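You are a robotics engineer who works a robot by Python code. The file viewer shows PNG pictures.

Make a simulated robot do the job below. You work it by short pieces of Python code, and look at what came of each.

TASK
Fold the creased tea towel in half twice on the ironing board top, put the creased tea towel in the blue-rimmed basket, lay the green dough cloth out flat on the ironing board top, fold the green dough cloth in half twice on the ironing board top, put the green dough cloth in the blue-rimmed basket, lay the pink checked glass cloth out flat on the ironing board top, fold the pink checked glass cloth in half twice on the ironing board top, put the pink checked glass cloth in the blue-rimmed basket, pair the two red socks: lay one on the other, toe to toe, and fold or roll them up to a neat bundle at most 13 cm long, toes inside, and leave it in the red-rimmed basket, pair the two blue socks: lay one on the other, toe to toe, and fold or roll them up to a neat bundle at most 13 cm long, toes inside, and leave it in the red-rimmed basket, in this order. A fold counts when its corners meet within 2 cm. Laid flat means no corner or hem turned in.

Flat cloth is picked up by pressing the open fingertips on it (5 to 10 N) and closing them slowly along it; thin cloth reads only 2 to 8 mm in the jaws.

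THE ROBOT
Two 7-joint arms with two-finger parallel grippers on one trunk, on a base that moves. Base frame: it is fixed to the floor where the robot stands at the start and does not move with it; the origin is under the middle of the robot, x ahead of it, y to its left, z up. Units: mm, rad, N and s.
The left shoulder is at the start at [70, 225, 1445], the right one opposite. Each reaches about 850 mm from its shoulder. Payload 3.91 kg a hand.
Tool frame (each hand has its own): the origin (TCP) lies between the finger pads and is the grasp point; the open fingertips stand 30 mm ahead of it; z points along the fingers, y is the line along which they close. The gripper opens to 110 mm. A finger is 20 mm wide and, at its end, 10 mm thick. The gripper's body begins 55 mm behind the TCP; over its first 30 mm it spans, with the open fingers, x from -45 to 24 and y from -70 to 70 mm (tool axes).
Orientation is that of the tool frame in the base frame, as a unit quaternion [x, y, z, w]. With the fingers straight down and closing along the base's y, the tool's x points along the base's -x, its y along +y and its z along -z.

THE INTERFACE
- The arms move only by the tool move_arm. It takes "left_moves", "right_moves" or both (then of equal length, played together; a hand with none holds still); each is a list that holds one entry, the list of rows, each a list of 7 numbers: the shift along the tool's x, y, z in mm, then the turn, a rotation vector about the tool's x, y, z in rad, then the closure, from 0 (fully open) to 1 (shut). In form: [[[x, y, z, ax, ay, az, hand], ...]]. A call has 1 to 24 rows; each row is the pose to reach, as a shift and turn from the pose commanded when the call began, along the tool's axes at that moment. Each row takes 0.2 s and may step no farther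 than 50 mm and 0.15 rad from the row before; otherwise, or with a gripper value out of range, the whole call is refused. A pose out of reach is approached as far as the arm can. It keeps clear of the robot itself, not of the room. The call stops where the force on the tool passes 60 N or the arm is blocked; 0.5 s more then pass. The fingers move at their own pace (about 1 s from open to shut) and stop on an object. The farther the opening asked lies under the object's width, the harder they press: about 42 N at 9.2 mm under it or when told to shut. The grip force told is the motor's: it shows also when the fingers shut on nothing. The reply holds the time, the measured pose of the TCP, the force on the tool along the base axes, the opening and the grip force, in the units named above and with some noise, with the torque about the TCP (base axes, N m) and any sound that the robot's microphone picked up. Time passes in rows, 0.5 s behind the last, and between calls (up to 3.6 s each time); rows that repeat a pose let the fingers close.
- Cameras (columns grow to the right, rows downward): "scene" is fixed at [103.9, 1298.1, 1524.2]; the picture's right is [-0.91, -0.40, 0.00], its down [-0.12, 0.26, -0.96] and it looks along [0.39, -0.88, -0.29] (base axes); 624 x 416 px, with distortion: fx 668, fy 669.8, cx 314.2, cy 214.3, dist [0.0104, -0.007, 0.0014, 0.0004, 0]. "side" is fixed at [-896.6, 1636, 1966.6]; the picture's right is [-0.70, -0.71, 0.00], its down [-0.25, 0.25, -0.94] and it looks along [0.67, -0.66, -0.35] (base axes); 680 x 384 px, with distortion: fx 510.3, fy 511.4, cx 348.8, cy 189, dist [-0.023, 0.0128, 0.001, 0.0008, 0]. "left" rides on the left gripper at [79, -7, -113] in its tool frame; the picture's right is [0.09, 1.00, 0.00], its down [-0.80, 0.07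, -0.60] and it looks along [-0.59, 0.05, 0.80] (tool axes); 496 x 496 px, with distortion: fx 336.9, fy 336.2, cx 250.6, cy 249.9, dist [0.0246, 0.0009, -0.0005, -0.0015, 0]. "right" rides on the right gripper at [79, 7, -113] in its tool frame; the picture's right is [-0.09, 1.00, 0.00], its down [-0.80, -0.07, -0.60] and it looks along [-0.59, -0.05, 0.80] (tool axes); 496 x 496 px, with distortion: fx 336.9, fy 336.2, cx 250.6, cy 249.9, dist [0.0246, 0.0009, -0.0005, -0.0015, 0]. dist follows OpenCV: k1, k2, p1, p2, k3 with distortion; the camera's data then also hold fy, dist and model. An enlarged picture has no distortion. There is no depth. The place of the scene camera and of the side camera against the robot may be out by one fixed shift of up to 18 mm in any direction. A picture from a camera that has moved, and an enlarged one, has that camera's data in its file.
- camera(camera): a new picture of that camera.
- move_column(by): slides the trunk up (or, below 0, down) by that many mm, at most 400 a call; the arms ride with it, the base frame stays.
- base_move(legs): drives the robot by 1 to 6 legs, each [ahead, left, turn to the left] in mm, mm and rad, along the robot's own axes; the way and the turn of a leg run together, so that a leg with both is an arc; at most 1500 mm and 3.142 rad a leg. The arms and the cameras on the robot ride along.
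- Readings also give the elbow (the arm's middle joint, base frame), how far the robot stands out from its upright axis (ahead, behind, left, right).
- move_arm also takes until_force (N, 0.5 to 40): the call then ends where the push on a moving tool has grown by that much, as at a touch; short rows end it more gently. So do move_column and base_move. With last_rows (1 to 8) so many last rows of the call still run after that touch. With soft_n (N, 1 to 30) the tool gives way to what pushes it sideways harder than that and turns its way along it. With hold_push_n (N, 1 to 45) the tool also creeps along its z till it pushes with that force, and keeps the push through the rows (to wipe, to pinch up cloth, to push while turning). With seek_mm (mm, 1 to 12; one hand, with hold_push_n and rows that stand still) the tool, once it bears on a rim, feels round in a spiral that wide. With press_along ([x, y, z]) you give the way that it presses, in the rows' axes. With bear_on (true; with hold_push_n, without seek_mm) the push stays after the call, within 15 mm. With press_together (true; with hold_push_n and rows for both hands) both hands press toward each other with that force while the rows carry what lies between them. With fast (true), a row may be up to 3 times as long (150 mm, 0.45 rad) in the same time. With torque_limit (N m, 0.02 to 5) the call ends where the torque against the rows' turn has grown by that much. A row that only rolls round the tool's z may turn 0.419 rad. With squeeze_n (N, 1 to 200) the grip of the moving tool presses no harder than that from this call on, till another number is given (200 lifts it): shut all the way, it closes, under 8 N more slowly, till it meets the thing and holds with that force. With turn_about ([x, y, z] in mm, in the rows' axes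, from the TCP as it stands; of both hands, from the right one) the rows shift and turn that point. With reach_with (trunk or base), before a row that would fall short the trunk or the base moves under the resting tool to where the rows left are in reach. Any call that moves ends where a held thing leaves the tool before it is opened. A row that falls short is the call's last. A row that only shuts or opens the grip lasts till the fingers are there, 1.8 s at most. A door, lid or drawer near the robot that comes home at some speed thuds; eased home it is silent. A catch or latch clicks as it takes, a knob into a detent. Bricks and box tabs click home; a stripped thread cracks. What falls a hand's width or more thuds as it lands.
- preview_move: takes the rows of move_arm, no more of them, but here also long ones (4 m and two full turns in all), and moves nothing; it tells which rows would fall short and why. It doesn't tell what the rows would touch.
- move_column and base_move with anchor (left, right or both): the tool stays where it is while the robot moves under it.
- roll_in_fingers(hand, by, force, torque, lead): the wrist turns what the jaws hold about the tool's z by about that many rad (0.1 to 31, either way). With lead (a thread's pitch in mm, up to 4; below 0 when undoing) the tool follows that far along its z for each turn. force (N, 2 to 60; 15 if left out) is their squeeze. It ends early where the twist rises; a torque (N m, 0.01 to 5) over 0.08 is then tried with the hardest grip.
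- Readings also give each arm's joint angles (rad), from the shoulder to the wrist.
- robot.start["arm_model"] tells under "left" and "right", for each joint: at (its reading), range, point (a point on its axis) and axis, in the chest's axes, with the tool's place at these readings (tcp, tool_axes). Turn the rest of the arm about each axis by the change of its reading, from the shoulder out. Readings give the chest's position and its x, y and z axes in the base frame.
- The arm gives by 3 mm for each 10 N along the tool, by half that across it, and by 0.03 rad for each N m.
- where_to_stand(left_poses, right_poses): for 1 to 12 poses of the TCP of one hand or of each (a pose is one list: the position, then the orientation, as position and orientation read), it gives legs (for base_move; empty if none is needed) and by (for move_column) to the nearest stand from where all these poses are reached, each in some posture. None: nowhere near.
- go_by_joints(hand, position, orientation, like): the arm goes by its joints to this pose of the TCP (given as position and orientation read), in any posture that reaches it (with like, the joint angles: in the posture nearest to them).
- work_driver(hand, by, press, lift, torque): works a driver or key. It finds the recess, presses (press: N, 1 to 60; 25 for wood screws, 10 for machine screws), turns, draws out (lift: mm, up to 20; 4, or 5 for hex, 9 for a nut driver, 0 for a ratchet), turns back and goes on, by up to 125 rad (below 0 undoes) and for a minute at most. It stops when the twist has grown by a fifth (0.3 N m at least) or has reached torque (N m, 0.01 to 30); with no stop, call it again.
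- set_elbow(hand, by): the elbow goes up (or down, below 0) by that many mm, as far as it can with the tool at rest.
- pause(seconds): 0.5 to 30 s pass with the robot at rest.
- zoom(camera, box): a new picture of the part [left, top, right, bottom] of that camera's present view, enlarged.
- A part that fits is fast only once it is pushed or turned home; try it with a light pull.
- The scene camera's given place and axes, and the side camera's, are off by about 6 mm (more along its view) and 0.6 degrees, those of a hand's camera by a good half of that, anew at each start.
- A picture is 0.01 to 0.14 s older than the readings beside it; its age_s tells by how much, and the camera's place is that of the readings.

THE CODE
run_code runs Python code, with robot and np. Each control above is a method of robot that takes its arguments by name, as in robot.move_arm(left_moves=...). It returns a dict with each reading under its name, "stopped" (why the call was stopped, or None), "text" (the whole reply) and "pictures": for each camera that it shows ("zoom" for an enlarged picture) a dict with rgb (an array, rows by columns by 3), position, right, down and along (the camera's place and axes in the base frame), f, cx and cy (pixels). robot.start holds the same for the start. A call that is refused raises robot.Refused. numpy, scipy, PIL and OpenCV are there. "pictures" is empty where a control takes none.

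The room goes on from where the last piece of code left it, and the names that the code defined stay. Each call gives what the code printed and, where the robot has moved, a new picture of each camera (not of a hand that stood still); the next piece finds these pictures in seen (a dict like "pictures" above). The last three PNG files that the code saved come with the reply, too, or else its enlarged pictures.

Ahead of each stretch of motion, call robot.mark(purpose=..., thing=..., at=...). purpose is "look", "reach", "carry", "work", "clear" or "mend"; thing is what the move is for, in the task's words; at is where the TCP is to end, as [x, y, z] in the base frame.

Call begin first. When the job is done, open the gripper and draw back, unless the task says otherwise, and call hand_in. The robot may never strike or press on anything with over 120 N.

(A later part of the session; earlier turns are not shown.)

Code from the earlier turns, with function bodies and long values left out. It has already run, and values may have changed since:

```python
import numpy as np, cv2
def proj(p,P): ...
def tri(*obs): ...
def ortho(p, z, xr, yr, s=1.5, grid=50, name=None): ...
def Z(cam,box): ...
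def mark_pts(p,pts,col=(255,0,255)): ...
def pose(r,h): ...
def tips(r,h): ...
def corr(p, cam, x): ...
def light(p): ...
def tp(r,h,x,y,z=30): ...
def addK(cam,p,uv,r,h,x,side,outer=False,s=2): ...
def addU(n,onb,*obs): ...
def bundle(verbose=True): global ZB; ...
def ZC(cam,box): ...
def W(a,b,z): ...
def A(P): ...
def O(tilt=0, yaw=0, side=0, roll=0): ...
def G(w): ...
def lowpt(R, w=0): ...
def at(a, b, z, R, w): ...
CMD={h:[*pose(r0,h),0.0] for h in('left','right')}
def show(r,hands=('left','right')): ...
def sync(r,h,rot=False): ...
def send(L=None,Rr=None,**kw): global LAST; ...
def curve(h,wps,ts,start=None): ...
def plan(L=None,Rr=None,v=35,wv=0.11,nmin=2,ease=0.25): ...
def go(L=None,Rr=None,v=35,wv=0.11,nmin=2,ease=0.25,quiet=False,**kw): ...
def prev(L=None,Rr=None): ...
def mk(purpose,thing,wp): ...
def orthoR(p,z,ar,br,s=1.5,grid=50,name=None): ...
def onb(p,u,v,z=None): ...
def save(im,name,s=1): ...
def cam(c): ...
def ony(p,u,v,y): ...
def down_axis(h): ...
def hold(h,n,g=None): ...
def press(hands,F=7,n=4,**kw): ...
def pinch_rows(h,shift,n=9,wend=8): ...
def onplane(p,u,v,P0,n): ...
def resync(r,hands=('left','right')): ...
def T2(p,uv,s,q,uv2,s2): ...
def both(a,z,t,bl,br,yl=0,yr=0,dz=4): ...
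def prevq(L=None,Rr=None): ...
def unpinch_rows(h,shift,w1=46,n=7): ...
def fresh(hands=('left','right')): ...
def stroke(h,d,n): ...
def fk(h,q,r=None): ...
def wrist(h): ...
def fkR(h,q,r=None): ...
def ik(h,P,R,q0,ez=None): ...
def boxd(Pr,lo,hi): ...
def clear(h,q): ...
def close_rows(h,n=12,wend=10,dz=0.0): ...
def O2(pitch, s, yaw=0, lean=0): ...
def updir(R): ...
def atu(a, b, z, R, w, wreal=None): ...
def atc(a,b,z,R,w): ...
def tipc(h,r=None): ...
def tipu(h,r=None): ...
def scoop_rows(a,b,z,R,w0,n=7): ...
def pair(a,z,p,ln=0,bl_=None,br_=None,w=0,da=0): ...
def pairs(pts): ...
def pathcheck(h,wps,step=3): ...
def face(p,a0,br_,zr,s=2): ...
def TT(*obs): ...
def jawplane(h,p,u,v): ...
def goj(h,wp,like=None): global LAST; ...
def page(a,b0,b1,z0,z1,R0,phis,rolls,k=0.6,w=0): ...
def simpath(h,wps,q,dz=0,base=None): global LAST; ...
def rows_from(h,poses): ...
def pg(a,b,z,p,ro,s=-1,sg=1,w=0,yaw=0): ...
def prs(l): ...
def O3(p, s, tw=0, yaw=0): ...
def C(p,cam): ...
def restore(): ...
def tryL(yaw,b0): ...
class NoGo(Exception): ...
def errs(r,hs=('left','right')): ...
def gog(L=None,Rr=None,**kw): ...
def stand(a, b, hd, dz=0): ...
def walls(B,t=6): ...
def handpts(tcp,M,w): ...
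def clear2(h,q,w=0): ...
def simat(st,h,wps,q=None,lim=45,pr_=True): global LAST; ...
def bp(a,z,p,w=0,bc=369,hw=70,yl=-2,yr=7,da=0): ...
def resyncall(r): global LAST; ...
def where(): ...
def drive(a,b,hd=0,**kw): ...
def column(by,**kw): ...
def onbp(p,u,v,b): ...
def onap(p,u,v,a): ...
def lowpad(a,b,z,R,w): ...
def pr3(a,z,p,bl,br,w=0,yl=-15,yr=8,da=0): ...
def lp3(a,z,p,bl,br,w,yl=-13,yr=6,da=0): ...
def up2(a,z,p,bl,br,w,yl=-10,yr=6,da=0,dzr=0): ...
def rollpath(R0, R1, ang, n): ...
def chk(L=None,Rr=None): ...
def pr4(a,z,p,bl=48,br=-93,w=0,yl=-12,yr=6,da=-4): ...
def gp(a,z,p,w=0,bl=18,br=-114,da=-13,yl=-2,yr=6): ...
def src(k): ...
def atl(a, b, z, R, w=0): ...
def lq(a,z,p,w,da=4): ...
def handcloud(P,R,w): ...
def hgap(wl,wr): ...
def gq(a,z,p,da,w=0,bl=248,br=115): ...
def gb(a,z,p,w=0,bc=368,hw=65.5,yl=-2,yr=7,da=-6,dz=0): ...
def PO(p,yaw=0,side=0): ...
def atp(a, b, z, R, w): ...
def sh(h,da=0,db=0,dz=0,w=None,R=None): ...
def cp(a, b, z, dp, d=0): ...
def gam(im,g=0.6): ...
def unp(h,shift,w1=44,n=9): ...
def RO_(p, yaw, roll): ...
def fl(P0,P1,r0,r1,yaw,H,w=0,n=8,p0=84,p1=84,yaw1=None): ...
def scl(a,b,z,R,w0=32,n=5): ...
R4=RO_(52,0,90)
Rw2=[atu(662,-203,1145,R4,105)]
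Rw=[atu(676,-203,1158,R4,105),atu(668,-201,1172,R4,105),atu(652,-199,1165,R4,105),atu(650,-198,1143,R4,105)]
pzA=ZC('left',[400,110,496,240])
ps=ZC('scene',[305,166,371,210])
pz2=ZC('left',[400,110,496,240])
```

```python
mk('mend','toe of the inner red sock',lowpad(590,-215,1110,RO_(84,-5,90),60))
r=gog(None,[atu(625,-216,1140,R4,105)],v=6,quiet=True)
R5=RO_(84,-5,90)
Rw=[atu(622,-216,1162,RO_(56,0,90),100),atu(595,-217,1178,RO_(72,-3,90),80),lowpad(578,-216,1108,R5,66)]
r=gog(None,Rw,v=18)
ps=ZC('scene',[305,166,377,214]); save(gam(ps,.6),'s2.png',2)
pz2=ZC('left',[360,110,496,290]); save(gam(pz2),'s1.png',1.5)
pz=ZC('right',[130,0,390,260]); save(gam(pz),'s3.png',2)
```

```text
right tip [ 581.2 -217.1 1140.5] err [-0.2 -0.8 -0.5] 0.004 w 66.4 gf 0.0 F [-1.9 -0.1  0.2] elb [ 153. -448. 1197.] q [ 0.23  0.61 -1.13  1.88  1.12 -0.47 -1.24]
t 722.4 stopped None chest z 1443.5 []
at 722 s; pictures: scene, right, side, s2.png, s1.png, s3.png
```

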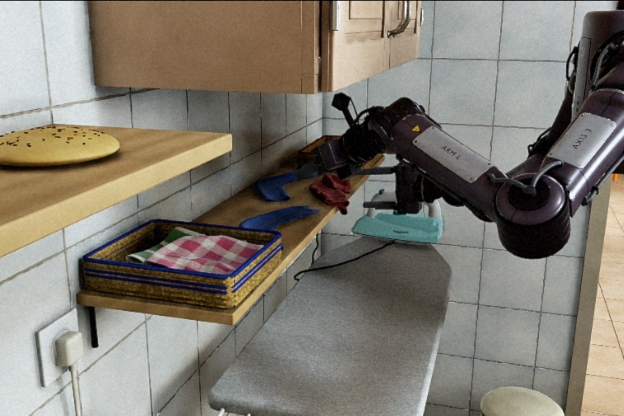

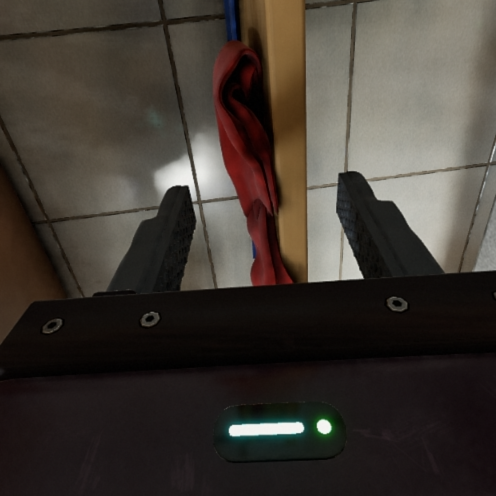

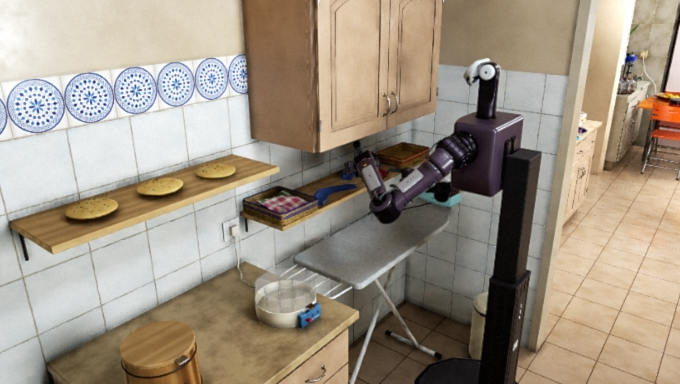

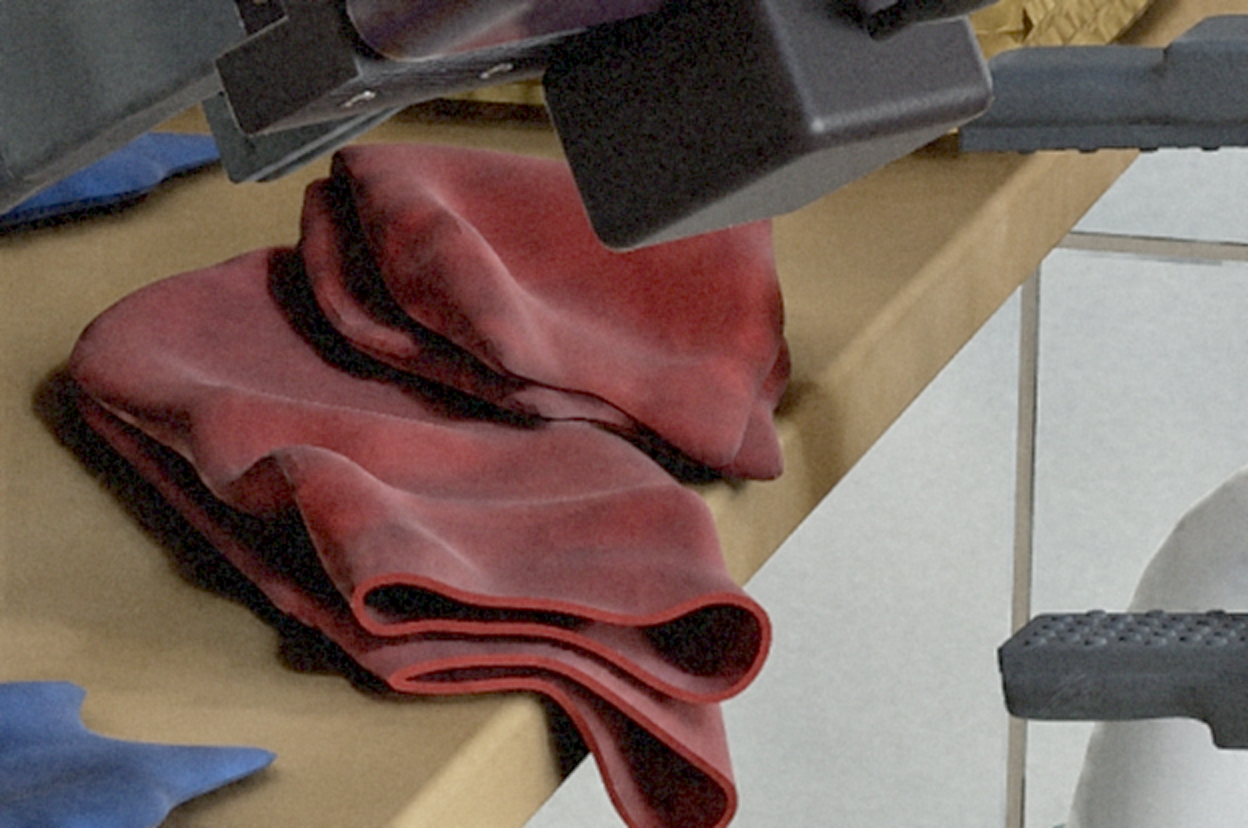

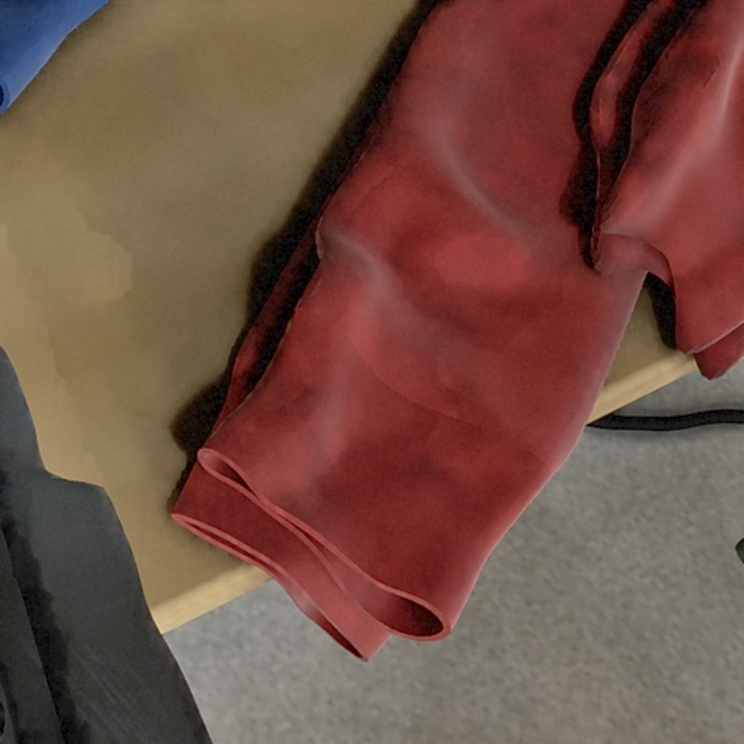

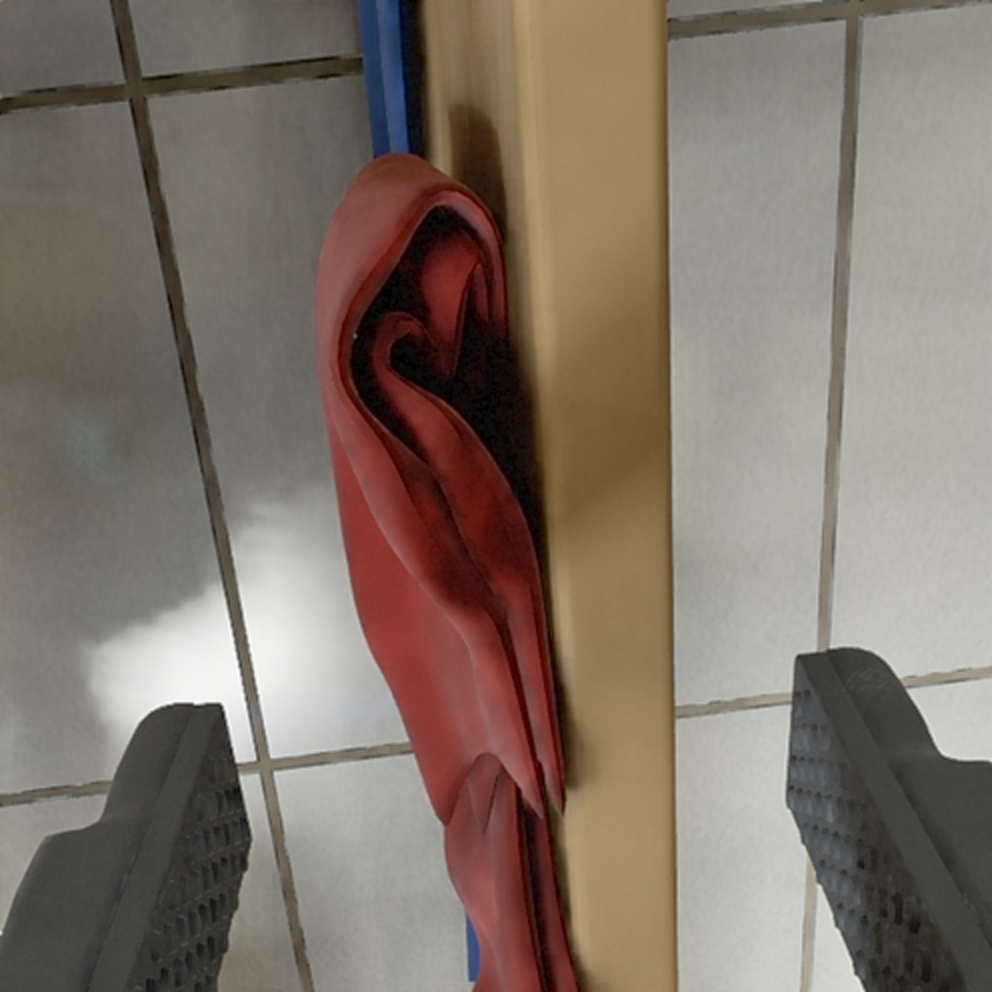

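```python
print('inner ear in',TT((ps,778/2,476/2),(pz2,712/1.5,378/1.5),(pz,560/2,813/2)))
print('inner ear out',TT((ps,728/2,462/2),(pz2,683/1.5,351/1.5),(pz,541/2,816/2)))
print('outer ears',TT((ps,510/2,372/2),(pz2,602/1.5,233/1.5),(pz,447/2,822/2)),TT((ps,545/2,416/2),(pz2,598/1.5,270/1.5)))
print('base edge',onb(pz2,645/1.5,272/1.5,1140),'heel',onbp(ps,70/2,365/2,-222))
print('apex front',onap(pz,445/2,188/2,622),onap(pz,445/2,188/2,630),'apex back',onap(pz,400/2,153/2,680),onbp(ps,335/2,152/2,-288))
print('cuff up',TT((ps,770/2,640/2),(pz2,448/1.5,635/1.5)))
pl=cam('left'); o=orthoR(pl,1142,(560,770),(-300,-40),3); save(gam(o),'s1.png')
```

```text
inner ear in (array([ 607.7, -196.4, 1132. ]), [0.6, 0.6, 0.2])
inner ear out (array([ 614.3, -193.1, 1134.2]), [1.0, 1.1, 0.1])
outer ears (array([ 640.7, -181.4, 1147.7]), [0.4, 0.1, 0.3]) (array([ 635.9, -181.7, 1141.6]), [0.1, 0.1])
base edge [ 632.  -192.4 1140. ] heel [ 713.2 -222.  1133.3]
apex front [ 622.  -278.5 1139.5] [ 630.  -278.4 1138.9] apex back [ 680.  -283.4 1141.7] [ 693.  -288.  1150.3]
cuff up (array([ 588.4, -108.7, 1133.8]), [0.0, 0.0])
at 722 s; pictures: s1.png
```

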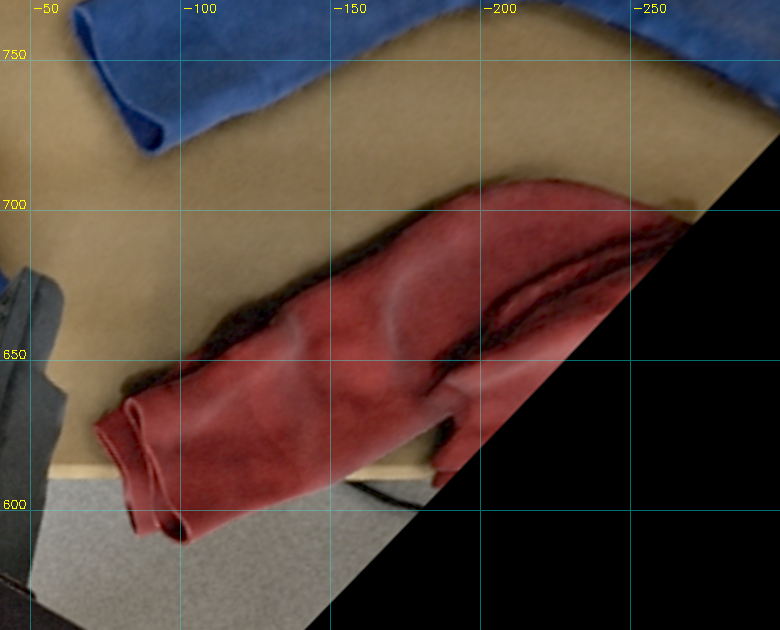

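```python
fresh(['right'])
R6=RO_(62,6,90); R7=RO_(84,10,90)
Rw=[atu(622,-212,1166,RO_(70,2,90),80),atu(634,-212,1150,R6,80),atu(634,-212,1134.5,R6,80)]
print(prevq(None,Rw)); simat(None,'right',Rw+[atu(613,-212,1133,R6,80),lowpad(606,-213,1110,R7,60),lowpad(656,-206,1152,RO_(40,-14,90),3)])
mk('mend','toes of the red socks',lowpad(606,-213,1134,R7,4))
r=gog(None,Rw,v=14,quiet=True)
r=send(None,hold('right',4),hold_push_n=3,press_along=down_axis('right')); print(tipu('right'),A(r['right_ft_force']))
r=gog(None,[sh('right',-20.5,0,0)],v=5,quiet=True); print(tipu('right'),A(r['right_ft_force']))
r=gog(None,[atu(612,-212,1150,RO_(68,8,90),72),lowpad(597,-213,1106,R7,56)],v=14)
ps=ZC('scene',[305,166,377,214]); save(gam(ps,.6),'s2.png',2)
pz2=ZC('left',[360,110,496,290]); save(gam(pz2),'s1.png',1.5)
pz=ZC('right',[130,0,390,260]); save(gam(pz),'s3.png',2)
```

```text
ok
   r 0.0 [0.27, 0.71, -0.95, 1.94, 0.62, -0.75, -0.99] el [161.0, -472.0, 1217.0] wr [402.0, -220.0, 1204.0] {'shelf': 29}
   r 0.0 [0.26, 0.73, -0.78, 1.94, 0.22, -0.82, -0.79] el [159.0, -478.0, 1221.0] wr [422.0, -234.0, 1218.0] {'shelf': 18}
   r 0.0 [0.25, 0.72, -0.81, 1.9, 0.25, -0.79, -0.81] el [157.0, -476.0, 1219.0] wr [422.0, -234.0, 1202.0] {'shelf': 2}
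   r 0.0 [0.21, 0.75, -0.83, 1.96, 0.32, -0.79, -0.84] el [146.0, -484.0, 1223.0] wr [401.0, -234.0, 1201.0] {'shelf': 1}
   r 0.0 [0.16, 0.74, -0.89, 1.88, 0.61, -0.33, -0.99] el [136.0, -480.0, 1217.0] wr [394.0, -250.0, 1163.0] {'shelf': 6}
   r 0.0 [0.5, 0.24, -0.62, 1.69, 0.44, -1.49, -1.17] el [241.0, -351.0, 1194.0] wr [520.0, -172.0, 1321.0] {'shelf': 14}
[ 634.7 -212.3 1134.9] [-2.88768044 -1.09603908  2.8       ]
[ 613.9 -211.3 1133.4] [ 0.43553887 -1.1748642   1.4       ]
right tip [ 599.2 -212.1 1131.8] err [-0.7  0.4 -2.2] 0.004 w 56.1 gf 0.0 F [-0.8 -1.7 -1.6] elb [ 141. -490. 1227.] q [ 0.2   0.79 -1.    1.89  0.71 -0.33 -0.96]
t 728.0 stopped None chest z 1443.5 []
at 728 s; pictures: scene, right, side, s2.png, s1.png, s3.png
```

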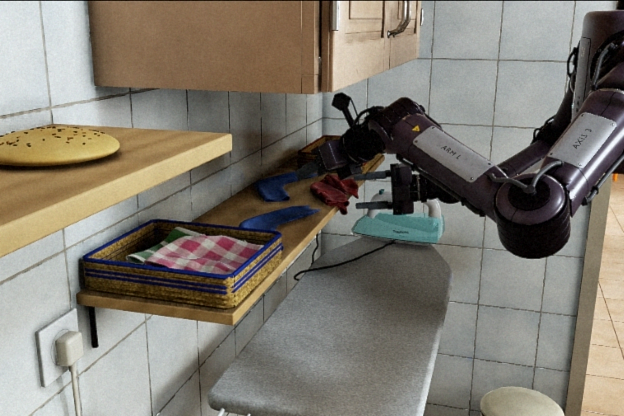

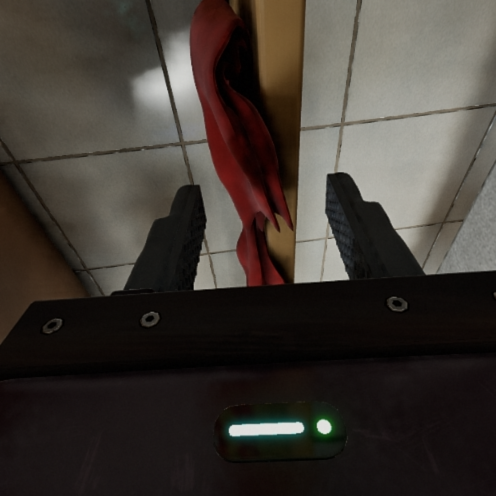

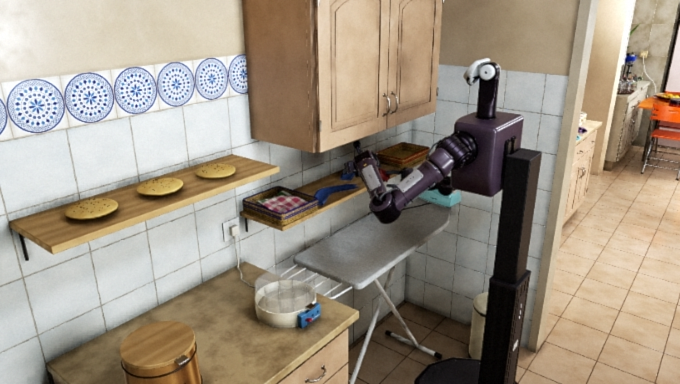

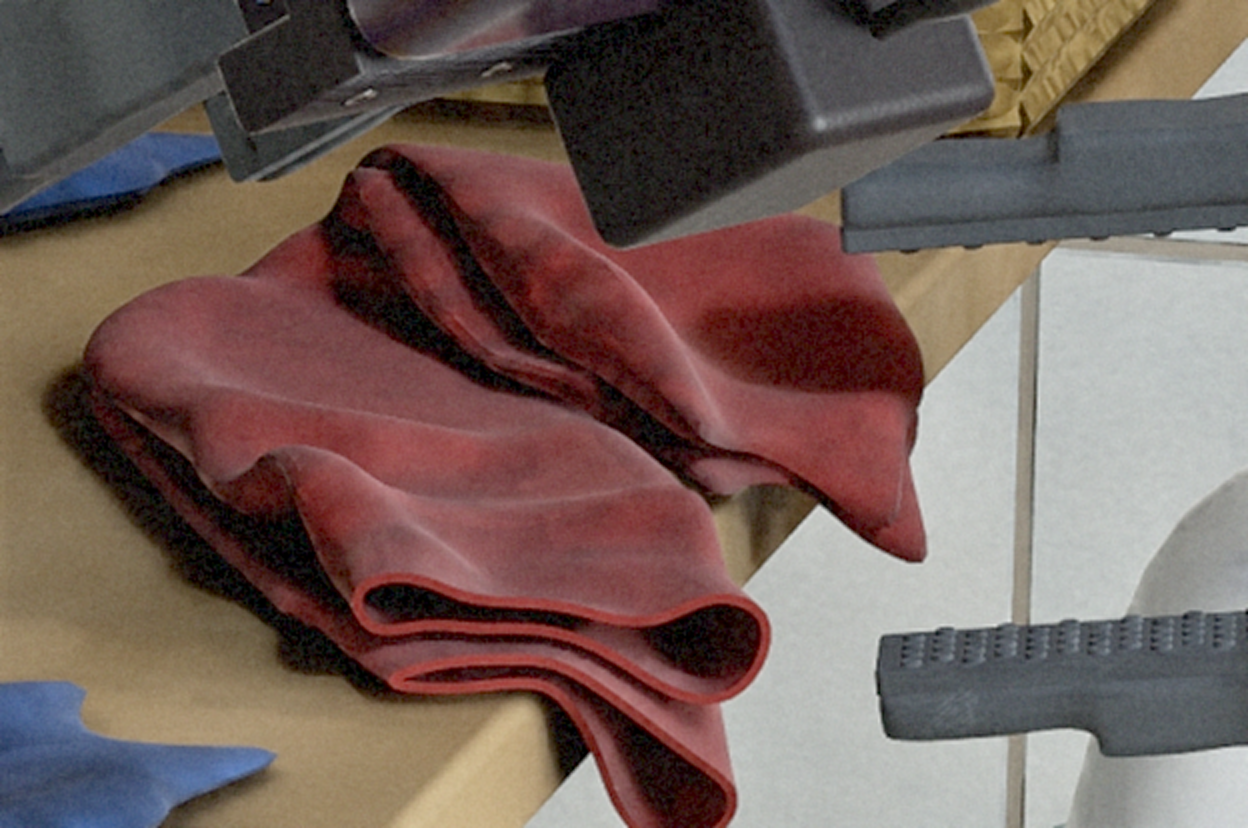

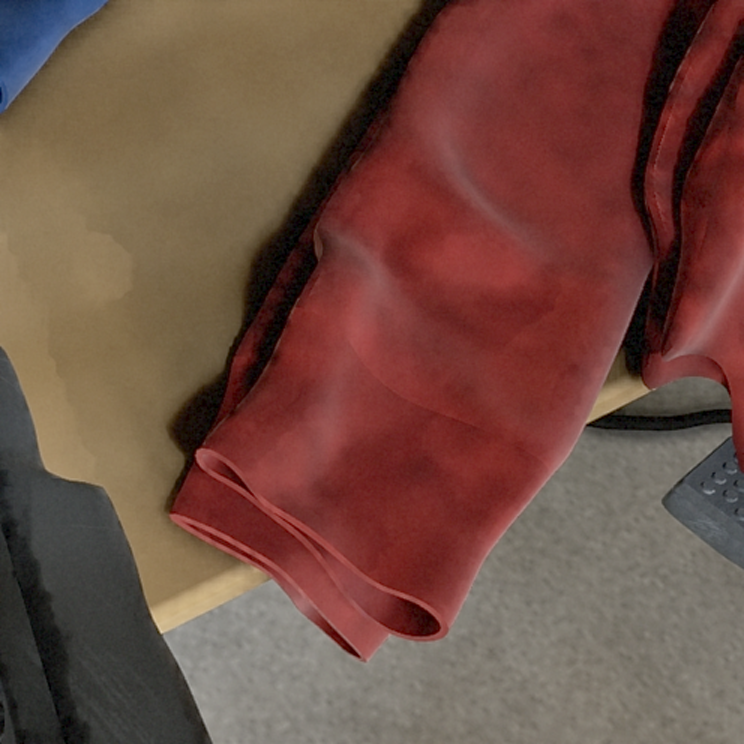

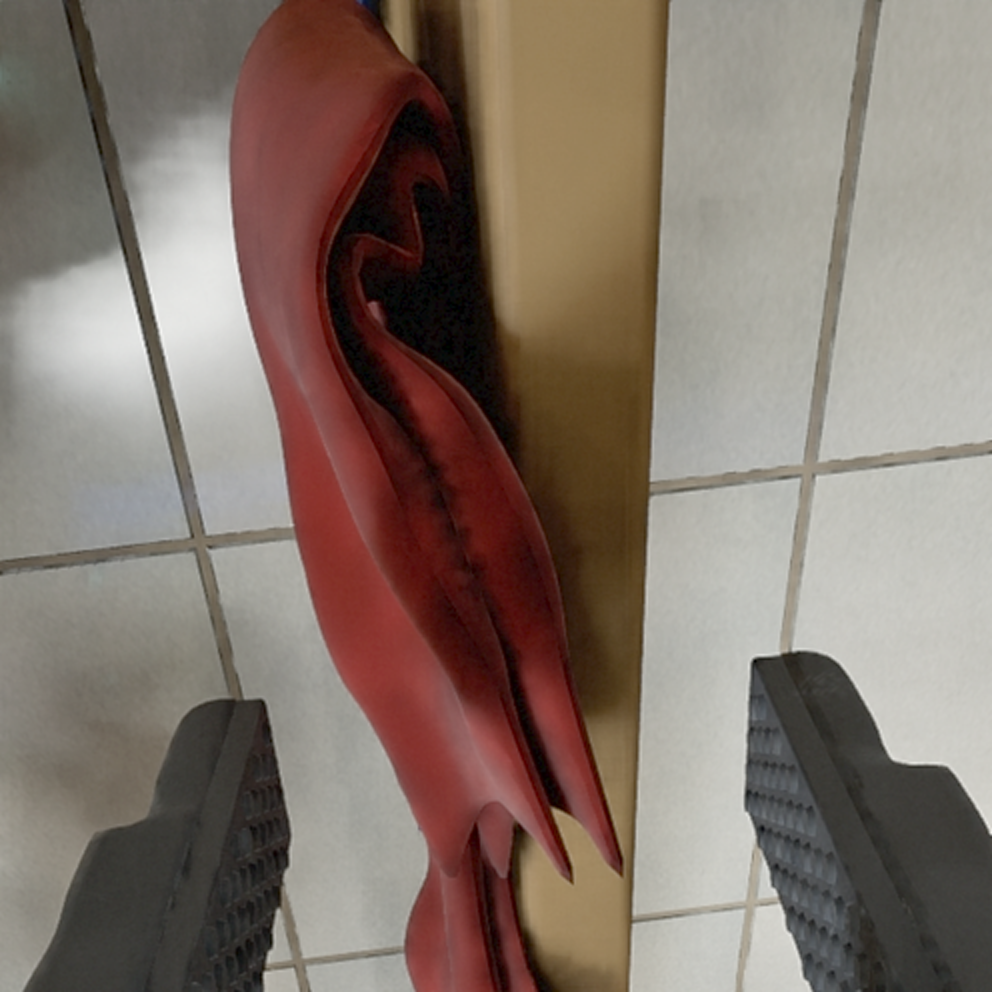

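```python
fresh(['right'])
r=gog(None,[lowpad(605.5,-215,1107,R7,56),lowpad(606,-215,1121,R7,44),lowpad(606,-215,1134,R7,32)],v=9,quiet=True)
r=send(None,scl(606,-215,1134,R7)); show(r,['right'])
if r['right_width']>2.8:
    R8=RO_(42,-18,90)
    Rw=[atc(609,-214,1158,RO_(80,6,90),0),atc(630,-209,1172,RO_(68,-5,90),0),atc(655,-204,1168,RO_(54,-15,90),0),atc(660,-203,1156,R8,0)]
    print(prevq(None,Rw),[hgap(CMD['left'],x) for x in Rw]); simat(None,'right',Rw)
    mk('mend','toes of the red socks',Rw[-1])
    r=gog(None,Rw,v=14)
ps=ZC('scene',[300,160,372,208]); save(gam(ps,.6),'s2.png',2)
pz2=ZC('left',[360,70,496,250]); save(gam(pz2),'s1.png',1.5)
pz=ZC('right',[130,0,390,260]); save(gam(pz),'s3.png',2)
```

```text
right tip [ 606.4 -214.9 1135.8] err [ 0.2 -0.  -0.1] 0.003 w 3.3 gf 41.9 F [-1.4 -1.2  0.1] elb [ 144. -492. 1229.] q [ 0.22  0.79 -0.99  1.88  0.68 -0.34 -0.95]
t 731.7 stopped None chest z 1443.5 []
ok [177, 150, 123, 113]
   r 0.0 [0.25, 0.76, -0.96, 1.95, 0.67, -0.53, -1.0] el [153.0, -485.0, 1225.0] wr [394.0, -237.0, 1196.0] {'shelf': 16}
   r 0.0 [0.4, 0.58, -0.96, 1.93, 0.77, -0.97, -1.15] el [196.0, -442.0, 1209.0] wr [427.0, -191.0, 1254.0] {'shelf': 31}
   r 0.0 [0.58, 0.42, -0.95, 1.76, 0.78, -1.34, -1.15] el [250.0, -396.0, 1215.0] wr [483.0, -158.0, 1297.0] {'shelf': 28}
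   r 0.0 [0.58, 0.27, -0.77, 1.65, 0.7, -1.5, -1.23] el [259.0, -356.0, 1206.0] wr [520.0, -157.0, 1319.0] {'shelf': 17}
right tip [ 661.  -203.2 1156.6] err [ 0.9 -0.1  0.5] 0.004 w 3.3 gf 42.3 F [-1.9  0.4 -1.9] elb [ 259. -359. 1208.] q [ 0.59  0.28 -0.79  1.66  0.75 -1.51 -1.26]
t 734.8 stopped None chest z 1443.5 []
at 735 s; pictures: scene, right, side, s2.png, s1.png, s3.png
```

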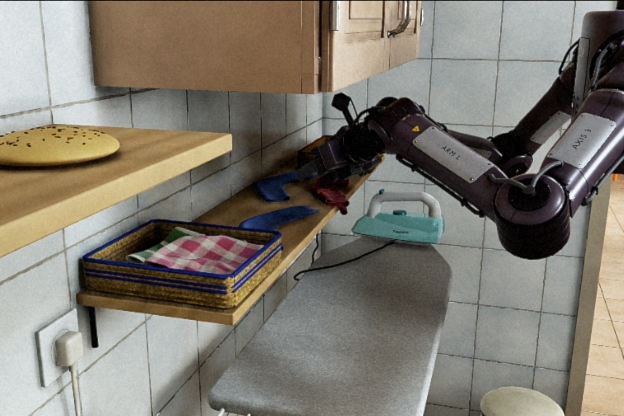

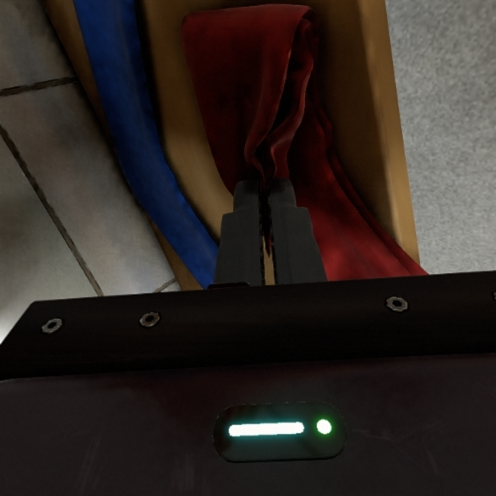

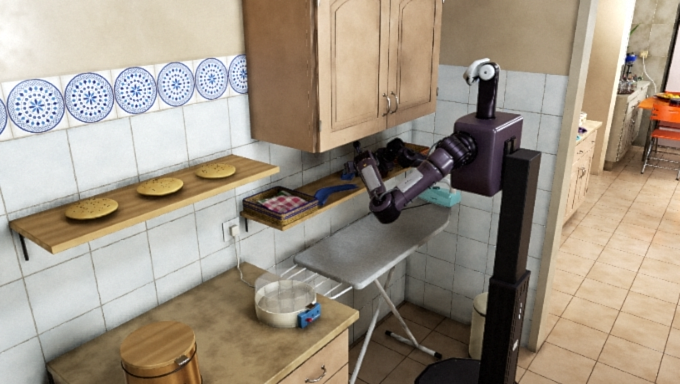

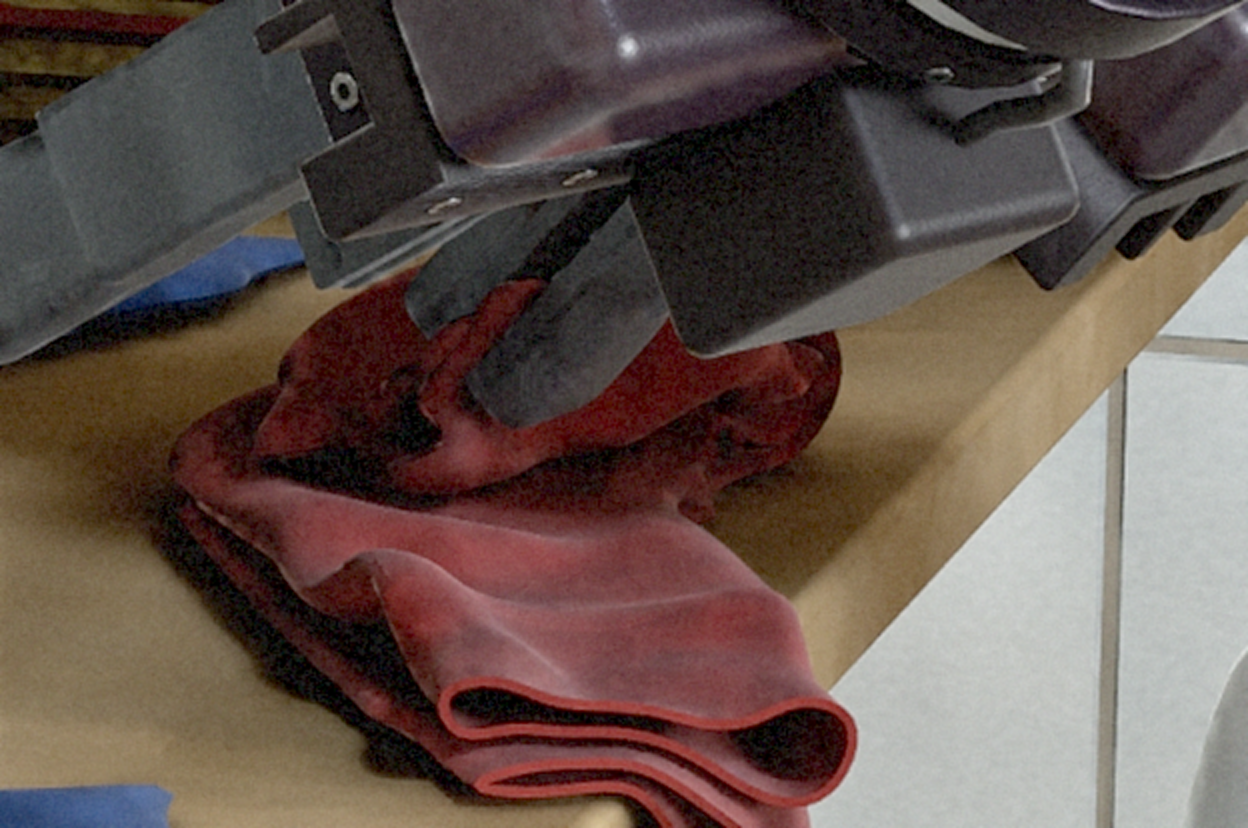

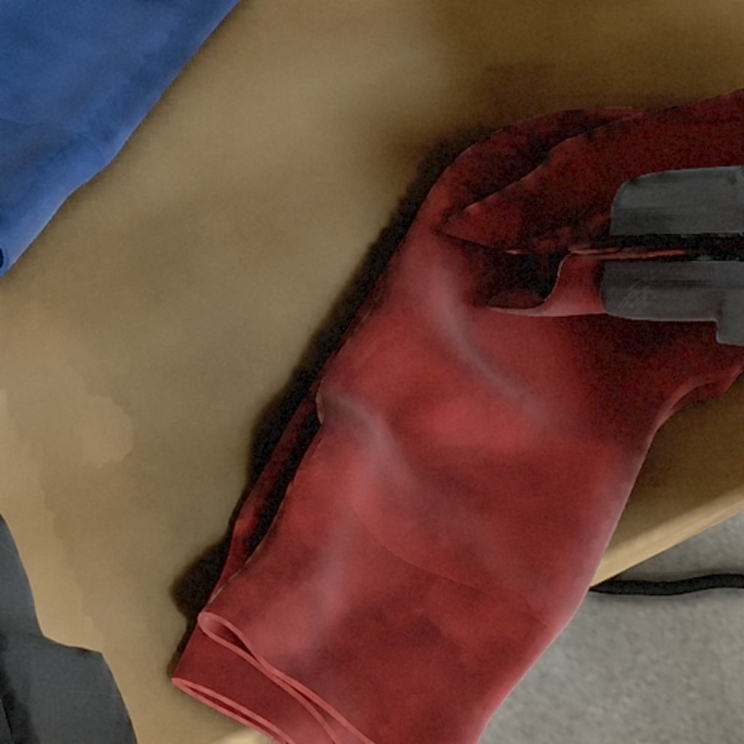

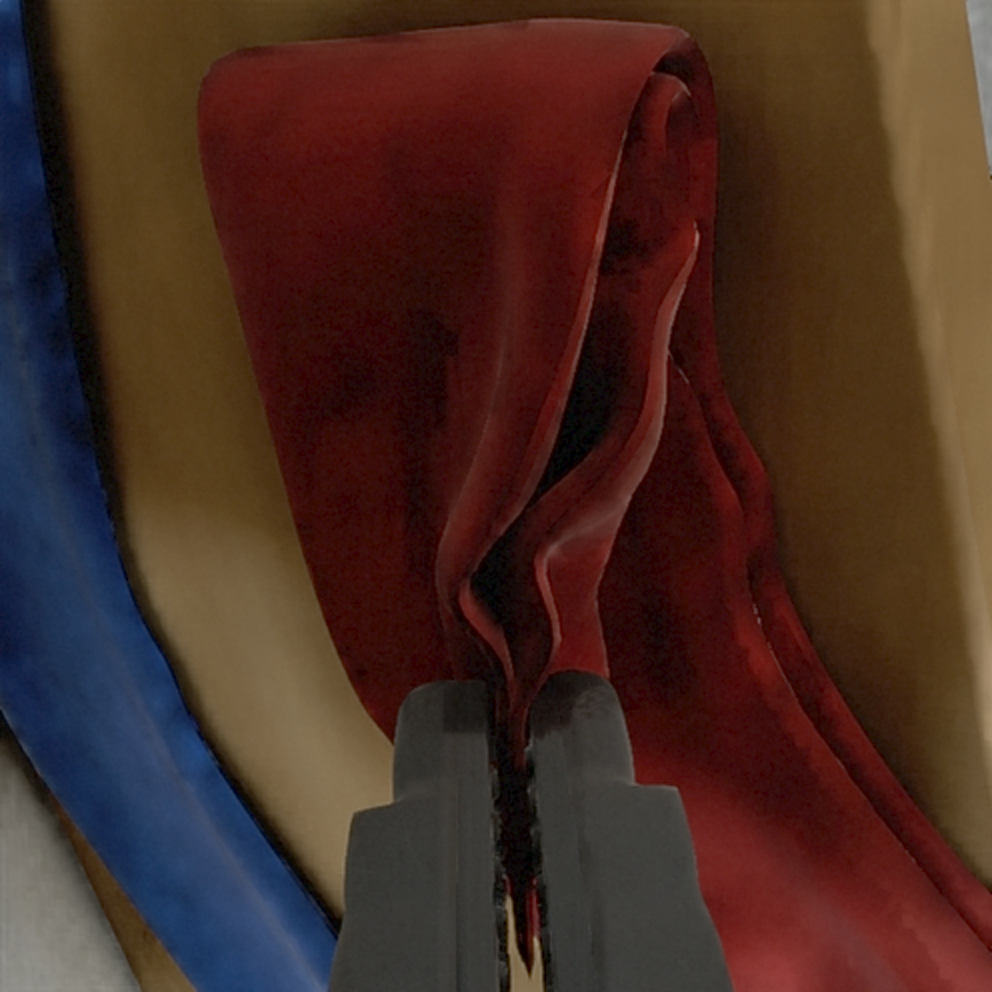

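```python
Rw=[atc(668,-203,1178,RO_(58,-18,90),0),atc(680,-204,1177,RO_(66,-18,90),0),atc(675,-203,1165,RO_(60,-18,90),0),atc(666,-202,1157,RO_(50,-18,90),0),atc(659,-201,1153,RO_(42,-18,90),0)]
r=gog(None,Rw,v=9)
ps=ZC('scene',[300,160,372,208]); save(gam(ps,.55),'s2.png',2)
pz2=ZC('left',[400,85,496,215]); save(gam(pz2,.55),'s1.png',1.5)
```

```text
right tip [ 659.3 -201.2 1153.2] err [ 0.3 -0.2  0.2] 0.002 w 3.3 gf 41.8 F [-0.6 -0.2 -2.6] elb [ 256. -362. 1207.] q [ 0.57  0.29 -0.78  1.67  0.66 -1.51 -1.18]
t 737.1 stopped None chest z 1443.5 []
at 737 s; pictures: scene, right, side, s2.png, s1.png
```

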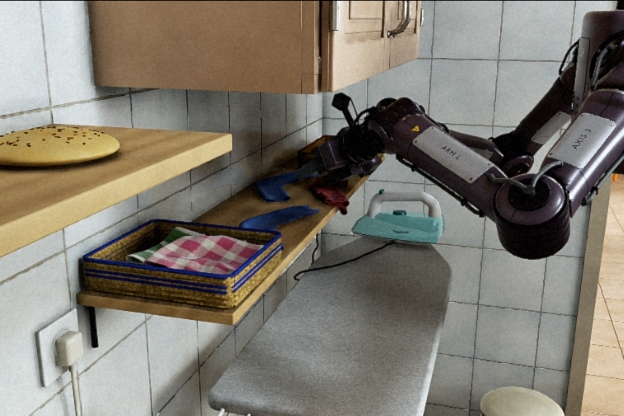

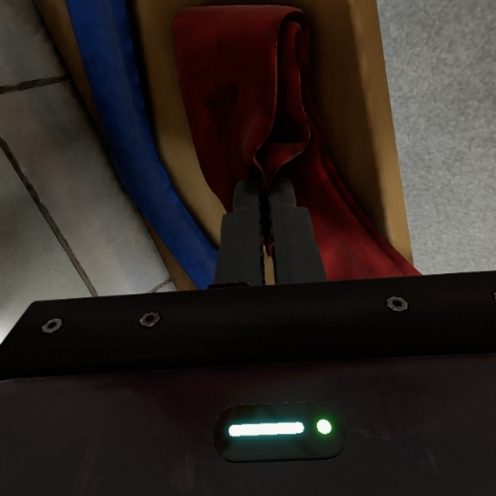

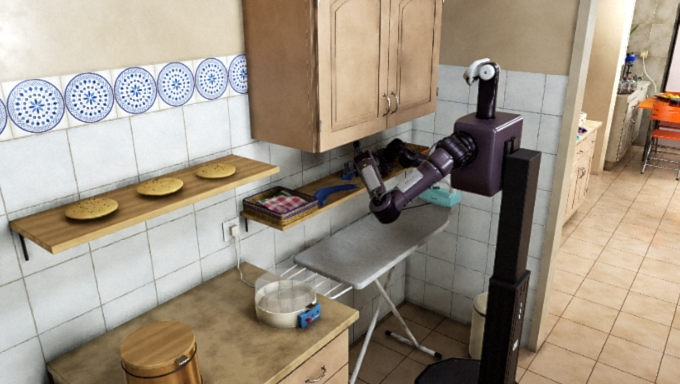

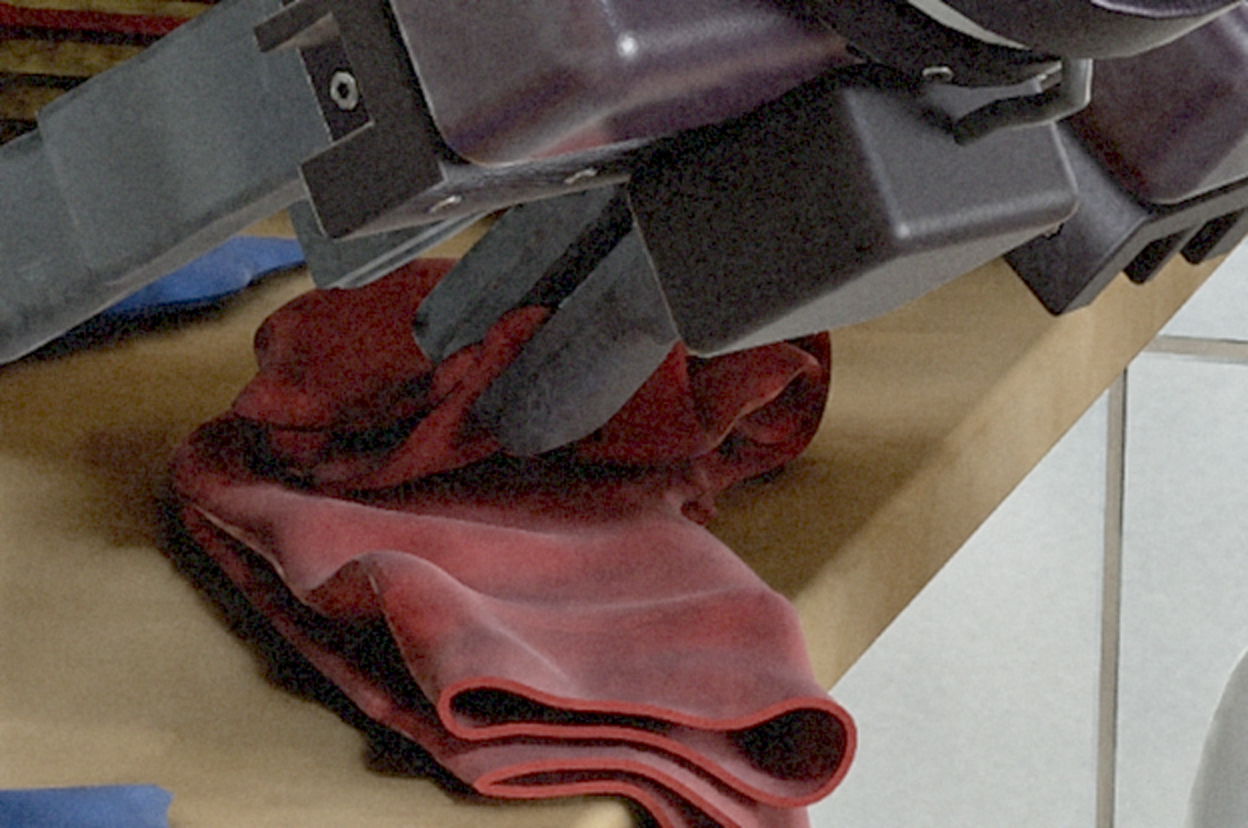

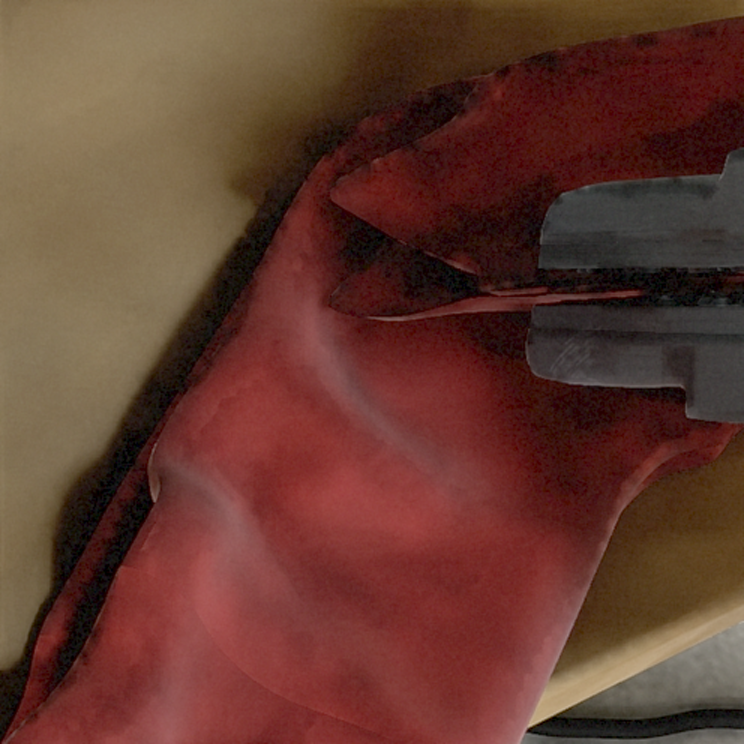

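```python
R8=RO_(40,-18,90)
r=gog(None,[lowpad(653,-199.5,1151,R8,3)[:2]+(1.0,)],v=5,quiet=True)
mk('clear','toes of the red socks',lowpad(615,-188,1160,R8,24))
r=send(None,[(lowpad(653,-199.5,1151,R8,w0)[0],R8,G(w1)) for w0,w1 in((3,14),(8,24),(18,24),(24,24))])
r=gog(None,[lowpad(638,-195,1153,R8,24),lowpad(618,-188,1160,R8,24)],v=8,quiet=True)
Rw=[lowpad(585,-170,1150,RO_(58,-8,90),40),lowpad(566,-135,1110,RO_(78,6,90),62),lowpad(574,-118,1092,RO_(84,12,90),70)]
mk('reach','cuffs of the red socks',Rw[-1]); print([hgap(CMD['left'],x) for x in Rw])
r=gog(None,Rw,v=25)
ps=ZC('scene',[296,164,374,216]); save(gam(ps,.6),'s2.png',2)
pz2=ZC('left',[340,90,496,290]); save(gam(pz2),'s1.png',1.5)
pl=cam('left'); o=orthoR(pl,1144,(560,770),(-300,-40),3); save(gam(o),'s3.png')
```

```text
[112, 109, 107]
right tip [ 578.  -117.4 1127.1] err [ 0.4 -0.1  0.3] 0.004 w 70.2 gf 0.1 F [-0.8 -2.5 -0.5] elb [ 262. -450. 1261.] q [ 0.78  0.63 -1.82  1.8   1.16 -0.61 -0.89]
t 743.4 stopped None chest z 1443.6 []
at 743 s; pictures: scene, right, side, s2.png, s1.png, s3.png
```

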